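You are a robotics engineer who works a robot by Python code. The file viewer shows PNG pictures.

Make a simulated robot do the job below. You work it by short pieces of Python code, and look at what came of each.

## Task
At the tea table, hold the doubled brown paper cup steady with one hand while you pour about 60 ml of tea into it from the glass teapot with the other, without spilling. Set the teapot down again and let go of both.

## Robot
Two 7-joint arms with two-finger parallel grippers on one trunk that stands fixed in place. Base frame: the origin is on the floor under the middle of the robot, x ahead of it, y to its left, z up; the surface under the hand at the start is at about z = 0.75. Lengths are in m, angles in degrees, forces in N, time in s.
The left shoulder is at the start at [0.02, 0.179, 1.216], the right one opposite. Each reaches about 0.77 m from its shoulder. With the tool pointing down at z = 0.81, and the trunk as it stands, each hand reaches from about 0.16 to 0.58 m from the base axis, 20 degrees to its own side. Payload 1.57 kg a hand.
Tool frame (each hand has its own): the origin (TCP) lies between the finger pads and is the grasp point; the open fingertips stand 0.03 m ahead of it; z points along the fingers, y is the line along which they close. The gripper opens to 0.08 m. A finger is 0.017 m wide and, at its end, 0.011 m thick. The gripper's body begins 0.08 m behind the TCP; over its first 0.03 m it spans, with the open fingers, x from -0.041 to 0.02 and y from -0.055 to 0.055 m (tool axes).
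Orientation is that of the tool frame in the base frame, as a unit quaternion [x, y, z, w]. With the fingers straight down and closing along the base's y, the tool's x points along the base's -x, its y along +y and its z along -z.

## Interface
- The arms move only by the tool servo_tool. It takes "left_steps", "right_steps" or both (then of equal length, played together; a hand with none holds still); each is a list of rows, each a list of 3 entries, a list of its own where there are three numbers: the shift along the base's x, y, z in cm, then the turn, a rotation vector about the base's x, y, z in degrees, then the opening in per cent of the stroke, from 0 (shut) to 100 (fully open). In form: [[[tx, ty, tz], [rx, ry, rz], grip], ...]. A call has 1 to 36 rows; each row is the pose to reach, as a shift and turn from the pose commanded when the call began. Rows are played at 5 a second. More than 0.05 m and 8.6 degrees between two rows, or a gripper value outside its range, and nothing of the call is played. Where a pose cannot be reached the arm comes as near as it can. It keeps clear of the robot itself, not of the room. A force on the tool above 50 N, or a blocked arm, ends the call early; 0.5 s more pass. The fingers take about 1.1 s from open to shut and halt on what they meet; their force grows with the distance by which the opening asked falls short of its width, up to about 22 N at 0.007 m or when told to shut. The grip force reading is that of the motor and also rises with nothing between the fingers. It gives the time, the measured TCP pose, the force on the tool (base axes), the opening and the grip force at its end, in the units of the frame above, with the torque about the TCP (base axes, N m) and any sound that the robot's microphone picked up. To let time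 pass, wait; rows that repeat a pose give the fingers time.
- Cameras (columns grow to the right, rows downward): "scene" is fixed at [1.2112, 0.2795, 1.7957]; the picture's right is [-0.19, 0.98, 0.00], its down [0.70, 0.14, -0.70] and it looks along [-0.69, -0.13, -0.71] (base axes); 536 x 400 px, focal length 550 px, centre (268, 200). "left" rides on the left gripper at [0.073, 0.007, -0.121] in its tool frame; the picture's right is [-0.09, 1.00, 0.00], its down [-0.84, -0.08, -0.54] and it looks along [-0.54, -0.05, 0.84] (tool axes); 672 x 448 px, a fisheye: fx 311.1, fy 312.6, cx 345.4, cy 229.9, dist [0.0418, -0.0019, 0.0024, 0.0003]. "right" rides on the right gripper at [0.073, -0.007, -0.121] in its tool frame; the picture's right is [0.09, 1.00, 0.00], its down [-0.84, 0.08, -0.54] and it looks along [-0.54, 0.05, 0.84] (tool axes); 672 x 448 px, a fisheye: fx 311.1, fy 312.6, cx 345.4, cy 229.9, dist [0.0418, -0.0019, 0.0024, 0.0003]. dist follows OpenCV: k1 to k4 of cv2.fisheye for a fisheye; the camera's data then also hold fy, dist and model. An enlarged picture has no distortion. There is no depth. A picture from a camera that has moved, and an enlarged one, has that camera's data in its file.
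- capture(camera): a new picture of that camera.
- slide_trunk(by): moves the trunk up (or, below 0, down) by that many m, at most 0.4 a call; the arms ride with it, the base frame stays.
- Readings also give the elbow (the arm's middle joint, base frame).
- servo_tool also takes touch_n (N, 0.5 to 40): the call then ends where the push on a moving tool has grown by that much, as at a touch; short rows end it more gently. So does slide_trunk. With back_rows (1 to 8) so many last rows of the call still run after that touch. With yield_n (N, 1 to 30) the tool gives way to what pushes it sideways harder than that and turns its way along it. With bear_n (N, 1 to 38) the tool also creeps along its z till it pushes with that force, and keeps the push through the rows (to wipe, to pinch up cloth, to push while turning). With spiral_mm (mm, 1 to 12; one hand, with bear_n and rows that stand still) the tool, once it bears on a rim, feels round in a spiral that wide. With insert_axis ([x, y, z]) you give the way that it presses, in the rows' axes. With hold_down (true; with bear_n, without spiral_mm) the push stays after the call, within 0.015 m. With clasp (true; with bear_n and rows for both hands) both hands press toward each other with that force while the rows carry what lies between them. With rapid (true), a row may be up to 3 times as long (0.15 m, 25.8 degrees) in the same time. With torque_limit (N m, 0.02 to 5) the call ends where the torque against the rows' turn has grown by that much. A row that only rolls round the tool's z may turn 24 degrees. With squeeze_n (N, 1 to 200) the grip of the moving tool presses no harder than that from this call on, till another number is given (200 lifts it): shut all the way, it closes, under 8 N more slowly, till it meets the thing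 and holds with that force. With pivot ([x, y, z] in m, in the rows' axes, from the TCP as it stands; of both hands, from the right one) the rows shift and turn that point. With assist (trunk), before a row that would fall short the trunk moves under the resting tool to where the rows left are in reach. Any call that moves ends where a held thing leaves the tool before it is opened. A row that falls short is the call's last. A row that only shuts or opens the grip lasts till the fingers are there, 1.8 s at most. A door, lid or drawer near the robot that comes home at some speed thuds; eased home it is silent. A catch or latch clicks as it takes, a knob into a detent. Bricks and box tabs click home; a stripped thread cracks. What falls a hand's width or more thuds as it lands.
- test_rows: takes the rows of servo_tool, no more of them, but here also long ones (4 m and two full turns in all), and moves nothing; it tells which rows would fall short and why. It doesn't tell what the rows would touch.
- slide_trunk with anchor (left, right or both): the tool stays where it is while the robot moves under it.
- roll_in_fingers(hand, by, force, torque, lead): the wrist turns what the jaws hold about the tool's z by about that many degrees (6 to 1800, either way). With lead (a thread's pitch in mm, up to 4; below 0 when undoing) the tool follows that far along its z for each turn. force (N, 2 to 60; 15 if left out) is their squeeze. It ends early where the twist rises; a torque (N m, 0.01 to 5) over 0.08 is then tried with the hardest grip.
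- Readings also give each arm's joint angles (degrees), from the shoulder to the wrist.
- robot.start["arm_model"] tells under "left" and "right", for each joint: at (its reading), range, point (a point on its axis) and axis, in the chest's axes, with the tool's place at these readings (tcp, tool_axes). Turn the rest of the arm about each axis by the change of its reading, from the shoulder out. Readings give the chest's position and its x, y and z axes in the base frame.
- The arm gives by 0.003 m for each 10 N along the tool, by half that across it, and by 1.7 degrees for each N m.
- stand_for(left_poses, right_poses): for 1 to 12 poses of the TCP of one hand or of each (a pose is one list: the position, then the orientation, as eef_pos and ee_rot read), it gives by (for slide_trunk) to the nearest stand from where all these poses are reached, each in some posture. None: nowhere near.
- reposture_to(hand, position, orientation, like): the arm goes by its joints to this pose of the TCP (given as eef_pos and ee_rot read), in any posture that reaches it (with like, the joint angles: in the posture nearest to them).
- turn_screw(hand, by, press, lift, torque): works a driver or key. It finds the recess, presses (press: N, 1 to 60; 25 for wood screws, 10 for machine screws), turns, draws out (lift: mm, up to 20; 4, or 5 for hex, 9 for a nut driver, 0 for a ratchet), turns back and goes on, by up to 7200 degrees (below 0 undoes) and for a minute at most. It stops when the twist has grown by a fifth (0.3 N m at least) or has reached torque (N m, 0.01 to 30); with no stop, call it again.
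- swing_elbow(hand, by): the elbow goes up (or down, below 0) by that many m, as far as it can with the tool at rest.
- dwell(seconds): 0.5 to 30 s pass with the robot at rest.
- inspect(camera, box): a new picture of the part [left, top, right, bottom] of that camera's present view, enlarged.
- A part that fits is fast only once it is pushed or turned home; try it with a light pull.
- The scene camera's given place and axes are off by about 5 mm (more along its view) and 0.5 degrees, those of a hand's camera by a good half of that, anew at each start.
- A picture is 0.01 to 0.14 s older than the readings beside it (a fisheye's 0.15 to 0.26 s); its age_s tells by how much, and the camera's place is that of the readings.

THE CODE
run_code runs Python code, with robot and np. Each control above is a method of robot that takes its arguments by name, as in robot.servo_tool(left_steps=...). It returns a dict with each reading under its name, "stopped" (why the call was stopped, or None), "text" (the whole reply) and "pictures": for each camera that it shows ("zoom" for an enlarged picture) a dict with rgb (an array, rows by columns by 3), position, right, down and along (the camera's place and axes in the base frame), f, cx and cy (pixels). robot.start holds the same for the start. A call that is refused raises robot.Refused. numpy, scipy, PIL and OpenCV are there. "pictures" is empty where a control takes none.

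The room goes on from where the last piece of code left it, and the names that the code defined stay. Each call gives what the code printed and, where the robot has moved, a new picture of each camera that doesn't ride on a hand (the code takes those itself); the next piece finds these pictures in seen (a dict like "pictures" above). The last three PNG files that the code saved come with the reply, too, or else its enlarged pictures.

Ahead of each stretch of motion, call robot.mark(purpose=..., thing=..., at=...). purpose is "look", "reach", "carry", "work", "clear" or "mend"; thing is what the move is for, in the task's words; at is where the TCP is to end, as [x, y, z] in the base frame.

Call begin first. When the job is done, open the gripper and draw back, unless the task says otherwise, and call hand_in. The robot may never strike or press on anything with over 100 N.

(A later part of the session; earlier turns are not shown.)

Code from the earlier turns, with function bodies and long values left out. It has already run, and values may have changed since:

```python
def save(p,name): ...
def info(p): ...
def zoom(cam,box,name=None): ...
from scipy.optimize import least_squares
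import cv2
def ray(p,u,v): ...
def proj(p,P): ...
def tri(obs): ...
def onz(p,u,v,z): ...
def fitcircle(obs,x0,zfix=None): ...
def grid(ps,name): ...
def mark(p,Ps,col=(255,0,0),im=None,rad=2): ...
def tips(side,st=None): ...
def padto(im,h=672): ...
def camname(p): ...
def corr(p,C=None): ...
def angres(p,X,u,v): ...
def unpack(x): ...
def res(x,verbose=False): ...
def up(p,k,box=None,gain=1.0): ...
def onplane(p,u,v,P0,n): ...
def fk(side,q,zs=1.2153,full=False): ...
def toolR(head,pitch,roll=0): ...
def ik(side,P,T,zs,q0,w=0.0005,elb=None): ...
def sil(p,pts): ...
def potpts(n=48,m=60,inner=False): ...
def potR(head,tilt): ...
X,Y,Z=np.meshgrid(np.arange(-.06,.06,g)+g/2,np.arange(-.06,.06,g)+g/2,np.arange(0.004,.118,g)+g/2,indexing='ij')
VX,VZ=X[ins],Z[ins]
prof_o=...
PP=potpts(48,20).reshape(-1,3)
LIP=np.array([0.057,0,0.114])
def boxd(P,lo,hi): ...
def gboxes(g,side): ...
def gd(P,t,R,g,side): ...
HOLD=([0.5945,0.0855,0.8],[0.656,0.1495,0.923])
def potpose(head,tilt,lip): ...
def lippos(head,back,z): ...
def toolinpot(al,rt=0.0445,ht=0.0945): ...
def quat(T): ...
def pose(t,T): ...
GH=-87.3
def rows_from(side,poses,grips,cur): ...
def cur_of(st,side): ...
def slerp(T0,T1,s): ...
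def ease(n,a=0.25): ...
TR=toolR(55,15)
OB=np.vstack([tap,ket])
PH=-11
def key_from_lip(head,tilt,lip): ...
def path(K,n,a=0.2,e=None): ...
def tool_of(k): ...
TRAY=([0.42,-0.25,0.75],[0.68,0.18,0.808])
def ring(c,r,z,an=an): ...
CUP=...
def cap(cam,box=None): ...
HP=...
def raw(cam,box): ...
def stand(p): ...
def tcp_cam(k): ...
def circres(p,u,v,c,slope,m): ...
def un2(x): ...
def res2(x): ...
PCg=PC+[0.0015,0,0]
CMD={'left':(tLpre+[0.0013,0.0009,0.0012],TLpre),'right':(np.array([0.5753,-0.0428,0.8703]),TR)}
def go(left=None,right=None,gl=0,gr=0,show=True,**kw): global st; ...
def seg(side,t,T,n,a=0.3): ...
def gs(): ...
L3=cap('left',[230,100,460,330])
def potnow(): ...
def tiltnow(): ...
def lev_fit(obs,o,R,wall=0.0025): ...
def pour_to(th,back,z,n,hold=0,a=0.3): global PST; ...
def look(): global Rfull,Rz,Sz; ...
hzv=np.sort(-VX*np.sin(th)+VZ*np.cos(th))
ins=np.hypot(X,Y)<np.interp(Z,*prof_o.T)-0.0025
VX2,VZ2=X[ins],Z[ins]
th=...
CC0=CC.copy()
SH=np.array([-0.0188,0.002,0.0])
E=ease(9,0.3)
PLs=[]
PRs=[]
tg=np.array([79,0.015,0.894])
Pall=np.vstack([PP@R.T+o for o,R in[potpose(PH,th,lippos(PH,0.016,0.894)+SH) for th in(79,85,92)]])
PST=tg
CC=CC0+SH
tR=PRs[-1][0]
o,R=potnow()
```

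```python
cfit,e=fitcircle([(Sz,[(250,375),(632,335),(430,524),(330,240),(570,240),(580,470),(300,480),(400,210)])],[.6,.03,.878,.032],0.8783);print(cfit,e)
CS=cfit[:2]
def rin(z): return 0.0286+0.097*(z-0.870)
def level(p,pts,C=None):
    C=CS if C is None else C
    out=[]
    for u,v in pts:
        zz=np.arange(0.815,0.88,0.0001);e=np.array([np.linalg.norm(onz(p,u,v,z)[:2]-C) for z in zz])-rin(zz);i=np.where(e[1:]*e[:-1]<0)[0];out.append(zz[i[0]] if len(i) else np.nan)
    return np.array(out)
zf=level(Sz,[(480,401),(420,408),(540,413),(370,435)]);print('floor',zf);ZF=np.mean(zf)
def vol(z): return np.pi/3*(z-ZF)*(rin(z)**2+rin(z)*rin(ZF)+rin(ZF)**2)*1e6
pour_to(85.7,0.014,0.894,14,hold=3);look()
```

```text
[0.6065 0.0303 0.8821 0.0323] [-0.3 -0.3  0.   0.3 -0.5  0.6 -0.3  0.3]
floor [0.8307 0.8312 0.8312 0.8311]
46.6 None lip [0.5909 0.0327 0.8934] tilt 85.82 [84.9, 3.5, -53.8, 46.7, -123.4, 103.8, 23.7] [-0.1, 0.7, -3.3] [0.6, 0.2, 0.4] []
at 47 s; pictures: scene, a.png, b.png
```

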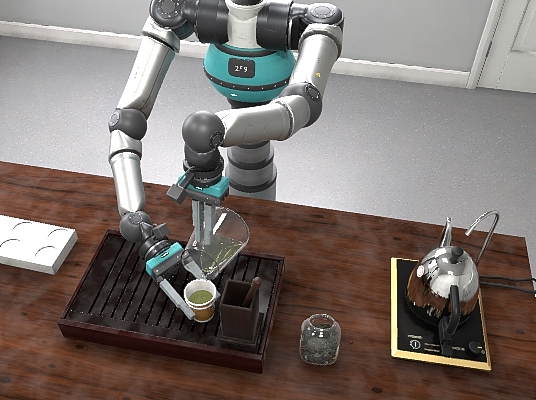

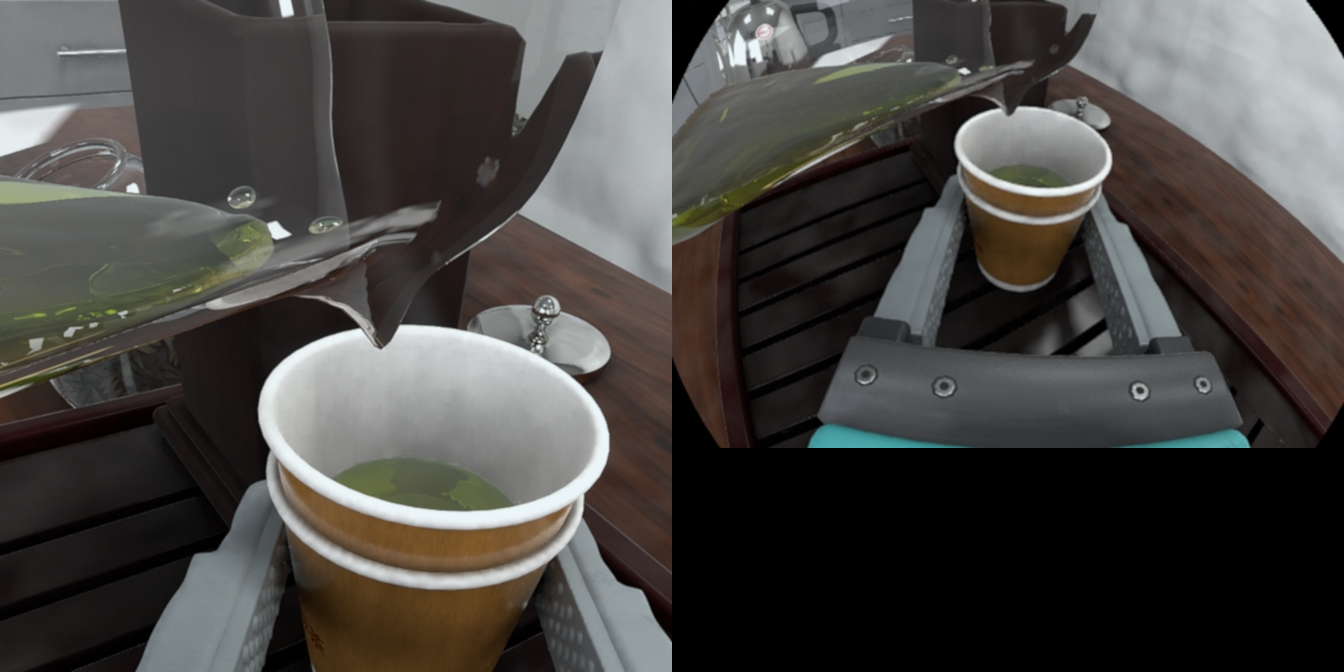

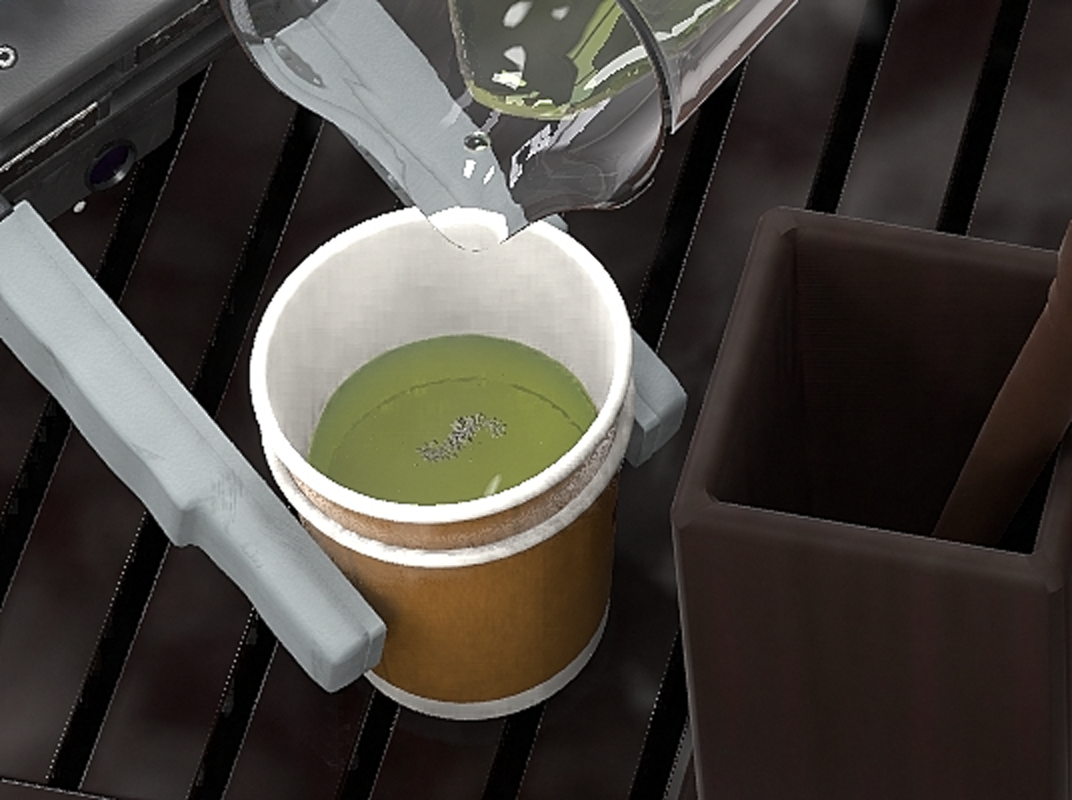

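```python
zs_=level(Sz,[(470,334),(400,347),(540,352),(345,385),(585,388)]);print(zs_,vol(zs_))
cr_,e=fitcircle([(Rz,[(259,410),(430,325),(610,438),(460,530),(320,343),(550,361),(320,495),(570,503)])],[.6,.03,.878,.032],0.8783);print(cr_,e)
f_=least_squares(lambda c:[circres(Rz,u,v,np.array([c[0],c[1],c[2],0.0305]),0,0.0014) for u,v in[(259,410),(430,325),(610,438),(460,530),(320,343),(550,361),(320,495),(570,503)]],[.606,.03,.878],x_scale=.001);print(f_.x,f_.fun)
CR=f_.x
def levelR(p,pts):
    q=dict(p);q['position']=p['position']+np.array([CS[0],CS[1],0.8783])-CR;return level(q,pts)
zr=levelR(Rz,[(400,458),(360,464),(450,463),(490,482)]);print(zr,vol(zr))
print([(z,round(vol(z),1)) for z in np.arange(0.854,0.864,0.002).round(3)])
```

```text
[0.8485 0.8483 0.8478 0.8474 0.8474] [36.1321 35.6907 34.59   33.7124 33.7124]
[0.6078 0.0318 0.878  0.0331] [-0.5  1.1 -0.8  0.6 -0.9  0.2  0.6 -0.4]
[0.6065 0.0304 0.879 ] [ 0.0001  0.0003  0.     -0.     -0.0005  0.0001  0.0002 -0.0002]
[0.8488 0.8487 0.849  0.8482] [36.7954 36.5741 37.2384 35.4702]
[(np.float64(0.854), np.float64(48.5)), (np.float64(0.856), np.float64(53.2)), (np.float64(0.858), np.float64(57.9)), (np.float64(0.86), np.float64(62.6)), (np.float64(0.862), np.float64(67.4)), (np.float64(0.864), np.float64(72.3))]
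at 47 s; pictures: none, as the robot has not moved
```

```python
def edge(p,cols,v0,v1):
    im=cv2.GaussianBlur(p['rgb'].astype(float),(0,0),1.2);out=[]
    for u in cols:
        c=im[v0:v1,u];g=(c[:,1]-c[:,2])/(c[:,1]+1);i=np.where(g>0.15)[0]
        if len(i): out.append((u,v0+int(i[0])))
    return out
def measure():
    a=edge(Sz,[380,430,480,530],262,480);z=level(Sz,a);print(a,z,vol(z).round(1))
    b=edge(Rz,[360,400,440,480],365,505);z=levelR(Rz,b);print(b,z,vol(z).round(1))
measure()
pour_to(88.9,0.016,0.894,8,hold=4);look();measure()
```

```text
[(380, 355), (430, 338), (480, 335), (530, 347)] [0.8486 0.8484 0.8483 0.848 ] [36.4 35.9 35.7 35. ]
[(360, 465), (400, 459), (440, 464), (480, 478)] [0.8485 0.8485 0.8481 0.8479] [36.1 36.1 35.2 34.8]
49.6 None lip [0.591  0.0327 0.8936] tilt 89.04 [89.7, -2.6, -54.6, 30.6, -123.0, 102.2, 16.8] [-0.2, -0.1, -3.7] [0.1, 0.4, 0.8] []
[(380, 319), (430, 303), (480, 300), (530, 311)] [0.8573 0.8573 0.8575 0.8577] [56.2 56.2 56.7 57.1]
[(360, 431), (400, 425), (440, 429), (480, 441)] [0.8573 0.8574 0.8571 0.8568] [56.2 56.4 55.7 55. ]
at 50 s; pictures: scene, a.png, b.png
```

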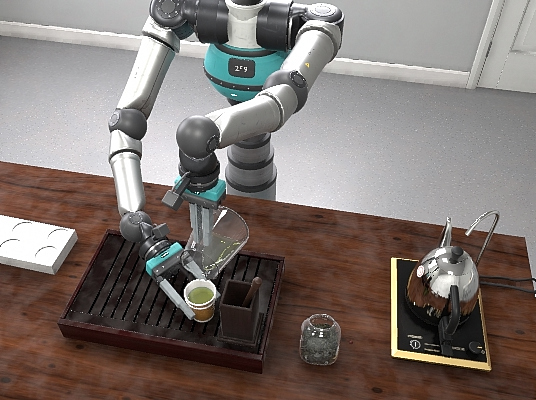

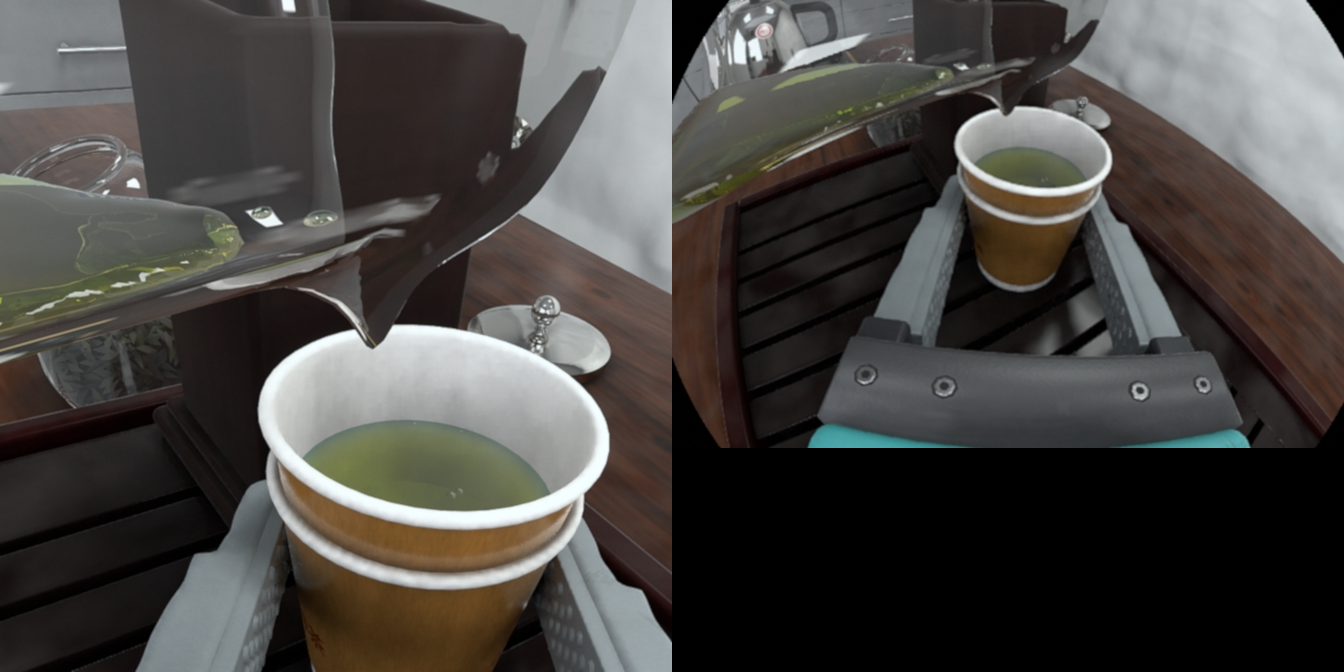

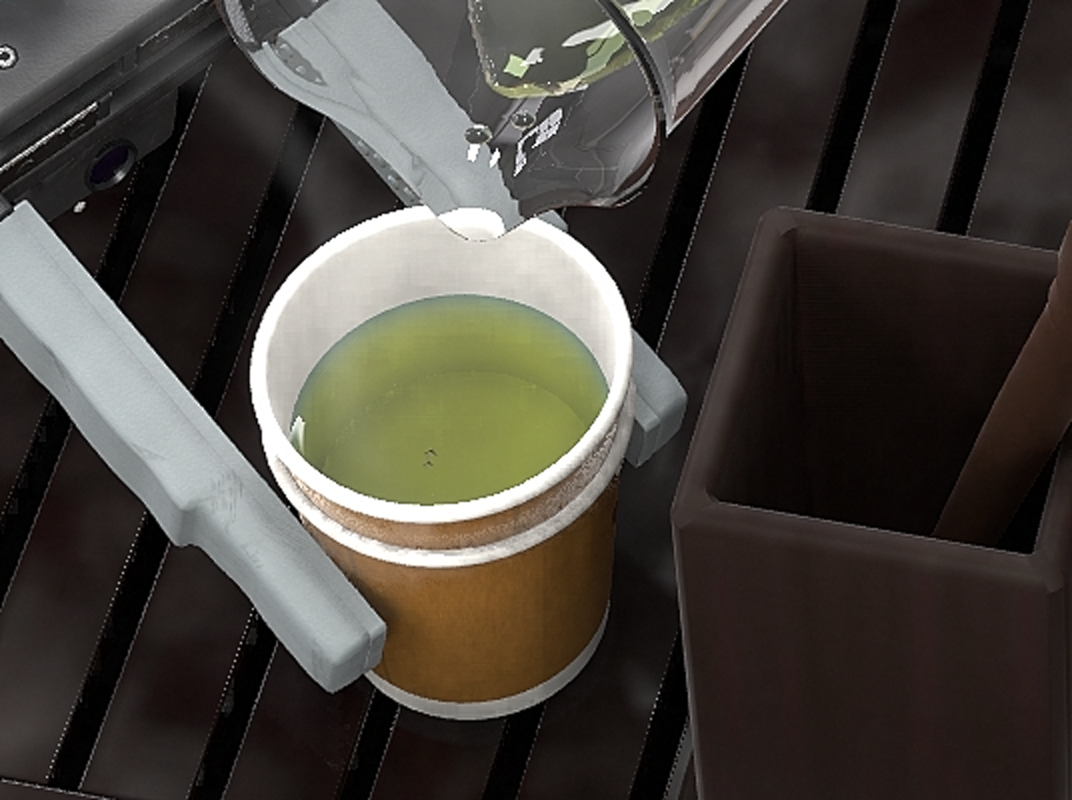

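```python
print(vol(level(Sz,[(470,294),(400,306),(550,315)])),vol(levelR(Rz,[(405,420),(350,429),(480,436)])))
K=np.array([key_from_lip(PH,PST[0],lippos(PH,PST[1],PST[2])),key_from_lip(PH,80,lippos(PH,0.016,0.896)),key_from_lip(PH,70,lippos(PH,0.016,0.900)),key_from_lip(PH,60,lippos(PH,0.016,0.906)),key_from_lip(PH-3,50,lippos(PH,0.016,0.915)),
 [0.468,0.070,0.884,-24,38],[0.452,0.096,0.869,-45,22],[0.405,0.132,0.858,-65,6],[0.347,0.169,0.835,-81,0],[PCg[0],PCg[1]-0.001,0.785,GH+1,0],[PCg[0],PCg[1]-0.001,0.760,GH+1,0]])
ks=path(K,36,0.15);PLs=[tool_of(k) for k in ks]
print(min(gd(OB,t,T,0.009,'left') for t,T in PLs))
Pall=np.vstack([PP@potR(k[3],k[4]).T+k[:3] for k in ks]);print(boxd(Pall,*TRAY).min(),boxd(Pall,*HOLD).min(),gd(Pall,tR,TR,0.056,'right'))
from scipy.spatial import cKDTree
dc=cKDTree(ring(CS,0.032,0.8797)).query(Pall)[0].min();print('cup',dc)
tt=robot.test_rows(left_steps=rows_from('left',PLs,0,CMD['left']))['text'];print(tt)
if 'every row' in tt and dc>0.01:
    robot.mark(purpose='carry',thing='glass teapot',at=[float(v) for v in PLs[-1][0]])
    go(left=PLs,gl=0)
    o,R=potnow();print(o,tiltnow())
    L6=cap('left',[230,100,460,330]);grid([L3,L6],'a.png');save(up(cap('scene',[265,170,465,320]),2),'b.png')
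```

```text
[59.9865 59.0359 60.7012] [59.2733 59.0359 57.8514]
0.014156369628550722
0.028408833226004404 0.019282424914098845 0.022796017471859047
cup 0.022242998917146244
every row is in reach
clock: 58.0
left_eef_pos: [0.3313, 0.2549, 0.8543]
left_ee_rot: [0.498, -0.469, 0.531, 0.5]
left_force: [-0.6, -0.1, -2.5]
left_wrist_torque: [0.2, 0.01, 0.01]
left_finger_gap: 0.0086
left_grip_force: 22.0
left_joint angles: [65.3, 55.9, -133.0, 56.8, -152.5, -97.7, 30.7]
left_elbow: [0.177, 0.4071, 1.063]
right_eef_pos: [0.5981, 0.018, 0.845]
right_ee_rot: [0.703, 0.366, 0.541, -0.282]
right_force: [-0.8, 0.0, 0.2]
right_wrist_torque: [-0.02, -0.02, 0.01]
right_finger_gap: 0.0552
right_grip_force: 3.9
right_joint angles: [49.2, 18.4, -61.1, 51.5, 136.2, -26.3, 88.7]
right_elbow: [0.2458, -0.2485, 0.9838]
left joints allow a turn about the tool's z of: [210.0, -140.0]
trunk travel left (down, up): [-0.209, 0.361]
chest position: [0.0008, 0.0005, 1.1565]
chest axes: [[1.0, 0.0, -0.0001], [0.0, 1.0, -0.0001], [0.0001, 0.0001, 1.0]]
[0.3358 0.1809 0.76  ] 0.3305501410377027
at 58 s; pictures: scene, a.png, b.png
```

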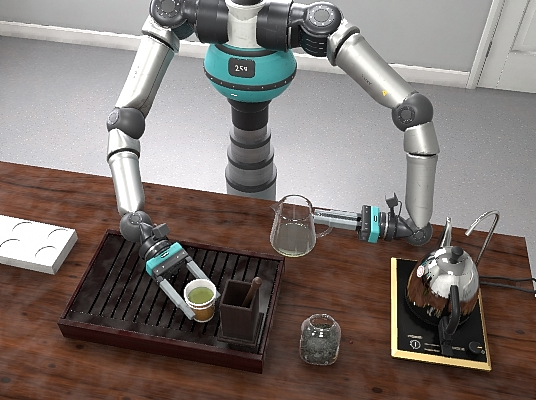

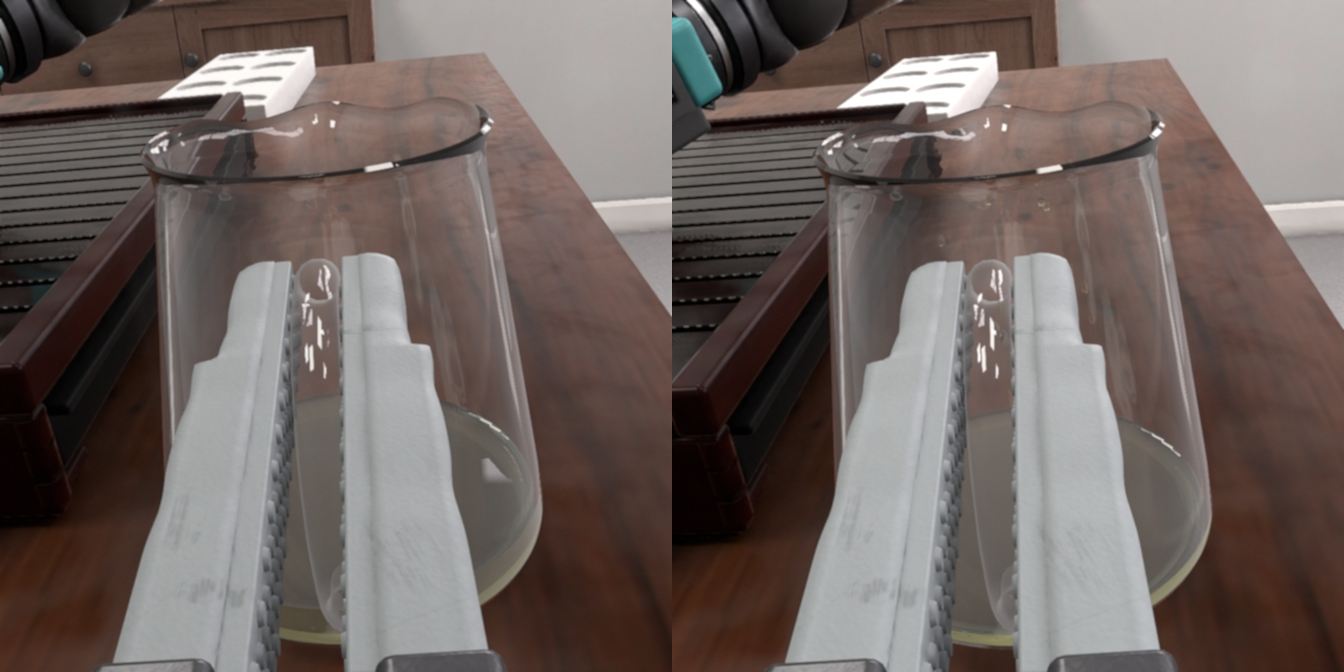

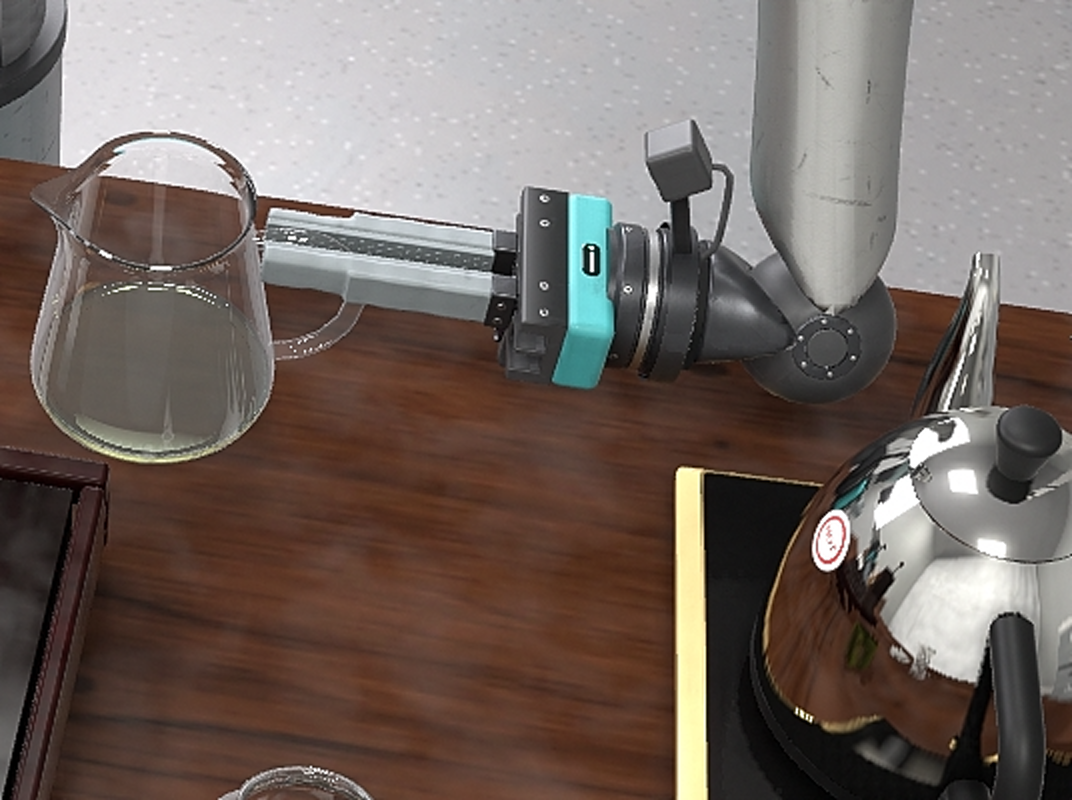

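```python
t,T=CMD['left'];t=t-[0,0,0.0095]
robot.mark(purpose='carry',thing='glass teapot',at=[float(v) for v in t])
P_=seg('left',t,T,5)
go(left=P_+[P_[-1]]*2,gl=0)
```

```text
clock: 59.4
left_eef_pos: [0.3304, 0.2554, 0.8463]
left_ee_rot: [0.498, -0.467, 0.532, 0.501]
left_force: [0.4, 0.9, -0.7]
left_mean force: [0.22, 0.78, -0.74]
left_wrist_torque: [0.06, 0.02, 0.04]
left_finger_gap: 0.0086
left_grip_force: 22.0
left_joint angles: [63.0, 54.3, -132.5, 54.0, -151.5, -99.1, 30.3]
left_elbow: [0.1778, 0.4032, 1.0545]
right_eef_pos: [0.5981, 0.0181, 0.845]
right_ee_rot: [0.703, 0.366, 0.541, -0.282]
right_force: [-0.5, 0.1, 0.1]
right_mean force: [0.1, -0.22, -0.14]
right_wrist_torque: [0.01, 0.01, 0.02]
right_finger_gap: 0.0551
right_grip_force: 4.0
right_joint angles: [49.2, 18.4, -61.1, 51.5, 136.2, -26.3, 88.7]
right_elbow: [0.2458, -0.2485, 0.9838]
left joints allow a turn about the tool's z of: [200.0, -140.0]
trunk travel left (down, up): [-0.209, 0.361]
chest position: [0.0008, 0.0005, 1.1565]
chest axes: [[1.0, 0.0, -0.0001], [0.0, 1.0, -0.0001], [0.0001, 0.0001, 1.0]]
at 59 s; pictures: scene
```

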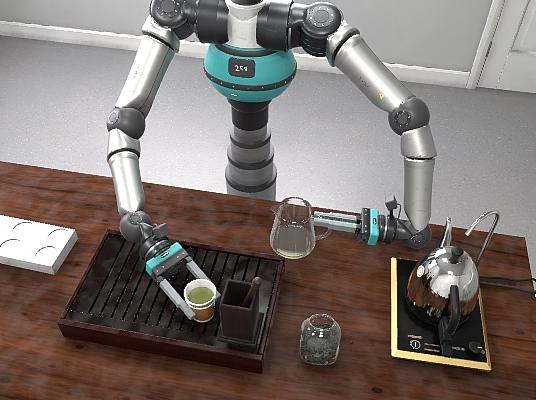

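```python
tl,Tl=CMD['left'];tr_,Tr_=CMD['right']
tl2=np.array([0.305,0.285,0.99]);Tl2=toolR(-77,12)
n=16;E=ease(n,0.25)
PLs=[]
for s_ in E:
    PLs.append((tl+(tl2-tl)*np.array([s_**2,0.35*s_+0.65*s_**3,s_]),slerp(Tl,Tl2,s_)))
c1=tr_-0.09*TR[:,2];tr2=tr_-0.135*TR[:,2]+[-0.01,0,0.06]
PRs=[((1-s_)**2*tr_+2*s_*(1-s_)*c1+s_**2*tr2,TR) for s_ in E]
o,R=potnow();POTW=PP@R.T+o;HW=HP@R.T+o;CUPW=CUP+[CS[0]-0.6243,CS[1]-0.0283,0.001]
print(min(gd(OB,t,T,0.045,'left') for t,T in PLs),min(gd(POTW,t,T,0.045,'left') for t,T in PLs),min(gd(HW,t,T,0.045,'left') for t,T in PLs),min(gd(CUPW,t,T,0.08,'right') for t,T in PRs))
tt=robot.test_rows(left_steps=rows_from('left',PLs,55,CMD['left']),right_steps=rows_from('right',PRs,100,CMD['right']))['text'];print(tt)
if 'every row' in tt:
    robot.mark(purpose='clear',thing='glass teapot and paper cup',at=[float(v) for v in tl2])
    go([CMD['left']]*2+PLs,[CMD['right']]*2+PRs,55,100)
    Sz=up(cap('scene',[163,262,253,329]),2);save(Sz,'a.png');save(up(cap('scene',[140,185,360,350]),2),'b.png');grid([cap('left'),cap('right')],'c.png')
```

```text
0.016167937812261918 0.005803065675500121 0.021971690973575944 0.011618384725269494
left hand would fall short: row 9, 10, 11, 12, 13, 14, 15, 16 (row 9: joint 3, 5 at its end (1 is at the shoulder); short by 0.006 m and 1.0 degrees; another posture of the arm reaches the last pose; with assist the robot looks for a place from which the rows are in reach)
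at 59 s; pictures: scene
```

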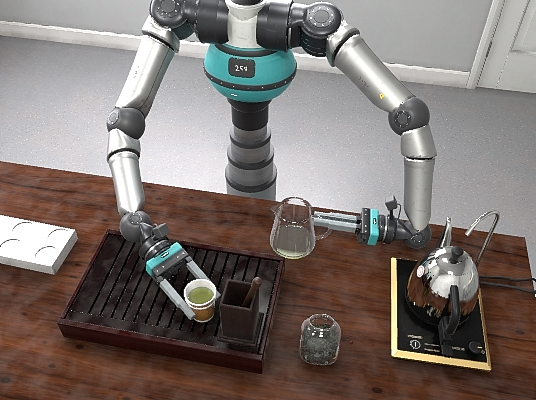

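```python
def retreat(tl2,hd,pt):
    return [(tl+(np.array(tl2)-tl)*np.array([s_**2,0.35*s_+0.65*s_**3,s_]),slerp(Tl,toolR(hd,pt),s_)) for s_ in E]
for tl2 in[(0.33,0.275,0.96),(0.35,0.28,0.96),(0.38,0.29,0.97)]:
  for hd,pt in[(-80,-4),(-70,-4),(-75,-12),(-60,-6),(-65,-12)]:
    P_=retreat(tl2,hd,pt)
    tt=robot.test_rows(left_steps=rows_from('left',P_,55,CMD['left']))['text']
    print(tl2,hd,pt,[round(min(gd(Q,t,T,0.045,'left') for t,T in P_),4) for Q in(OB,POTW,HW)],tt[:150])
```

```text
(0.33, 0.275, 0.96) -80 -4 [np.float64(0.0162), np.float64(0.0058), np.float64(0.0219)] every row is in reach
(0.33, 0.275, 0.96) -70 -4 [np.float64(0.0178), np.float64(0.0057), np.float64(0.0212)] every row is in reach
(0.33, 0.275, 0.96) -75 -12 [np.float64(0.0177), np.float64(0.0057), np.float64(0.0216)] every row is in reach
(0.33, 0.275, 0.96) -60 -6 [np.float64(0.0186), np.float64(0.0049), np.float64(0.0206)] every row is in reach
(0.33, 0.275, 0.96) -65 -12 [np.float64(0.0186), np.float64(0.0055), np.float64(0.0209)] every row is in reach
(0.35, 0.28, 0.96) -80 -4 [np.float64(0.0059), np.float64(0.0058), np.float64(0.0213)] every row is in reach
(0.35, 0.28, 0.96) -70 -4 [np.float64(0.0177), np.float64(0.0057), np.float64(0.0206)] every row is in reach
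(0.35, 0.28, 0.96) -75 -12 [np.float64(0.0174), np.float64(0.0057), np.float64(0.021)] every row is in reach
(0.35, 0.28, 0.96) -60 -6 [np.float64(0.0186), np.float64(0.0048), np.float64(0.02)] every row is in reach
(0.35, 0.28, 0.96) -65 -12 [np.float64(0.0186), np.float64(0.0053), np.float64(0.0203)] every row is in reach
(0.38, 0.29, 0.97) -80 -4 [np.float64(-0.0139), np.float64(0.0058), np.float64(0.0207)] every row is in reach
(0.38, 0.29, 0.97) -70 -4 [np.float64(0.0139), np.float64(0.0058), np.float64(0.02)] every row is in reach
(0.38, 0.29, 0.97) -75 -12 [np.float64(-0.0056), np.float64(0.0058), np.float64(0.0205)] every row is in reach
(0.38, 0.29, 0.97) -60 -6 [np.float64(0.0185), np.float64(0.0052), np.float64(0.0194)] every row is in reach
(0.38, 0.29, 0.97) -65 -12 [np.float64(0.0184), np.float64(0.0055), np.float64(0.0198)] every row is in reach
at 59 s; pictures: scene
```

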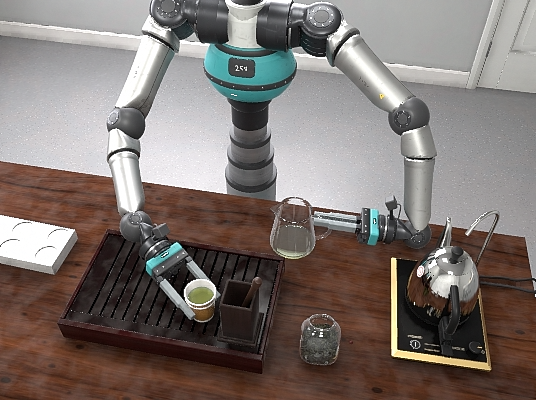

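```python
tl2=(0.335,0.285,0.975);PLs=retreat(tl2,-68,-4)
print([round(min(gd(Q,t,T,0.048,'left') for t,T in PLs),4) for Q in(OB,POTW,HW)])
tt=robot.test_rows(left_steps=rows_from('left',PLs,60,CMD['left']),right_steps=rows_from('right',PRs,100,CMD['right']))['text'];print(tt)
if 'every row' in tt:
    robot.mark(purpose='clear',thing='glass teapot and paper cup',at=list(tl2))
    go([CMD['left']]*2+PLs,[CMD['right']]*2+PRs,60,100)
    Sz=up(cap('scene',[163,262,253,329]),2);save(Sz,'a.png');save(up(cap('scene',[140,185,360,350]),2),'b.png');grid([cap('left'),cap('right')],'c.png')
```

```text
[np.float64(0.0177), np.float64(0.0061), np.float64(0.0227)]
every row is in reach
clock: 64.0
left_eef_pos: [0.3344, 0.2863, 0.974]
left_ee_rot: [0.566, -0.384, 0.604, 0.41]
left_force: [-0.2, 0.0, 0.3]
left_wrist_torque: [-0.03, 0.01, -0.02]
left_finger_gap: 0.0483
left_grip_force: 0.1
left_joint angles: [84.1, 87.8, -124.7, 91.8, -161.1, -72.8, 45.5]
left_elbow: [0.052, 0.4684, 1.1364]
right_eef_pos: [0.5146, -0.0876, 0.9401]
right_ee_rot: [0.703, 0.366, 0.541, -0.281]
right_force: [-0.7, 0.5, -0.4]
right_wrist_torque: [0.02, -0.02, -0.01]
right_finger_gap: 0.08
right_grip_force: 0.0
right_joint angles: [51.7, 54.3, -68.7, 95.7, 133.7, -16.9, 110.6]
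right_elbow: [0.1752, -0.3975, 1.0431]
left joints allow a turn about the tool's z of: [210.0, -120.0]
right joints allow a turn about the tool's z of: [80.0, -300.0]
trunk travel left (down, up): [-0.209, 0.361]
chest position: [0.0008, 0.0004, 1.1561]
chest axes: [[1.0, 0.0, -0.0001], [0.0, 1.0, 0.0], [0.0001, 0.0, 1.0]]
at 64 s; pictures: scene, a.png, b.png, c.png
```

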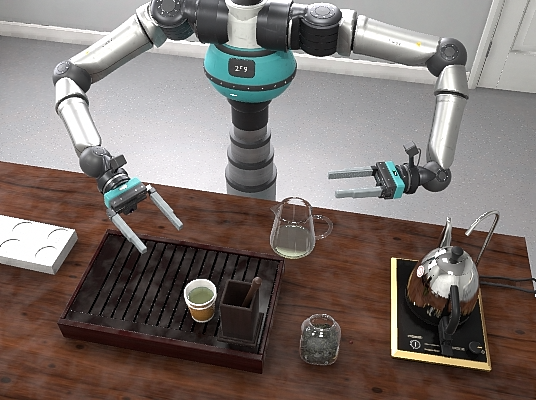

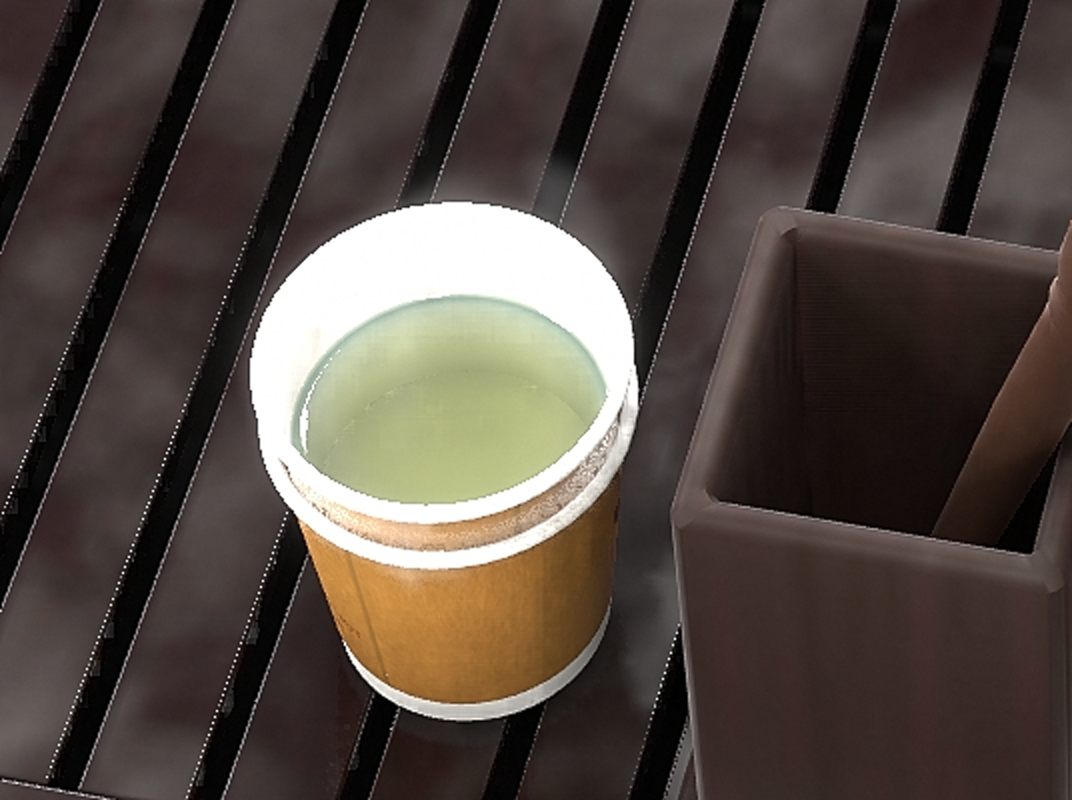

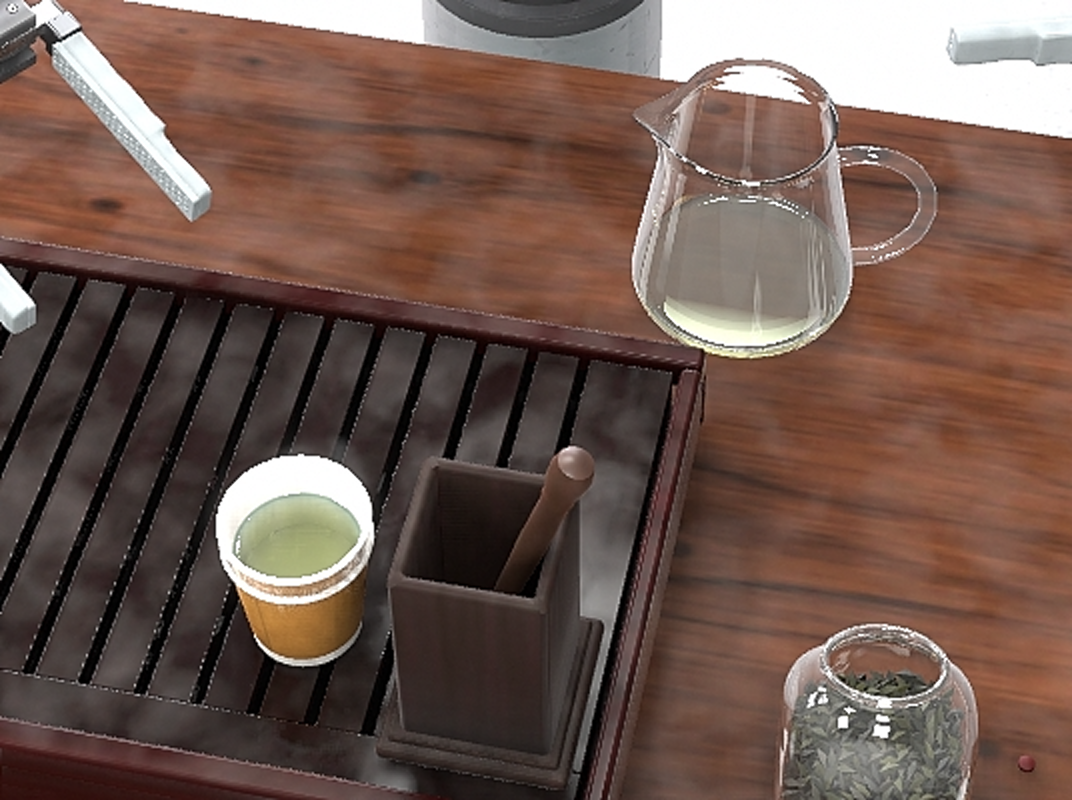

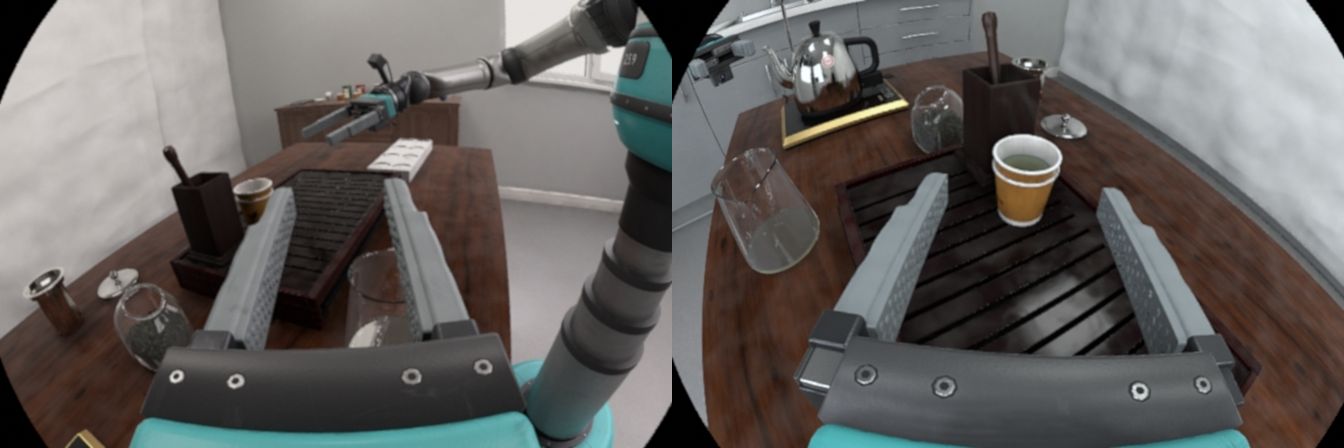

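Request:
hand_in()

```text
Handed in.
```

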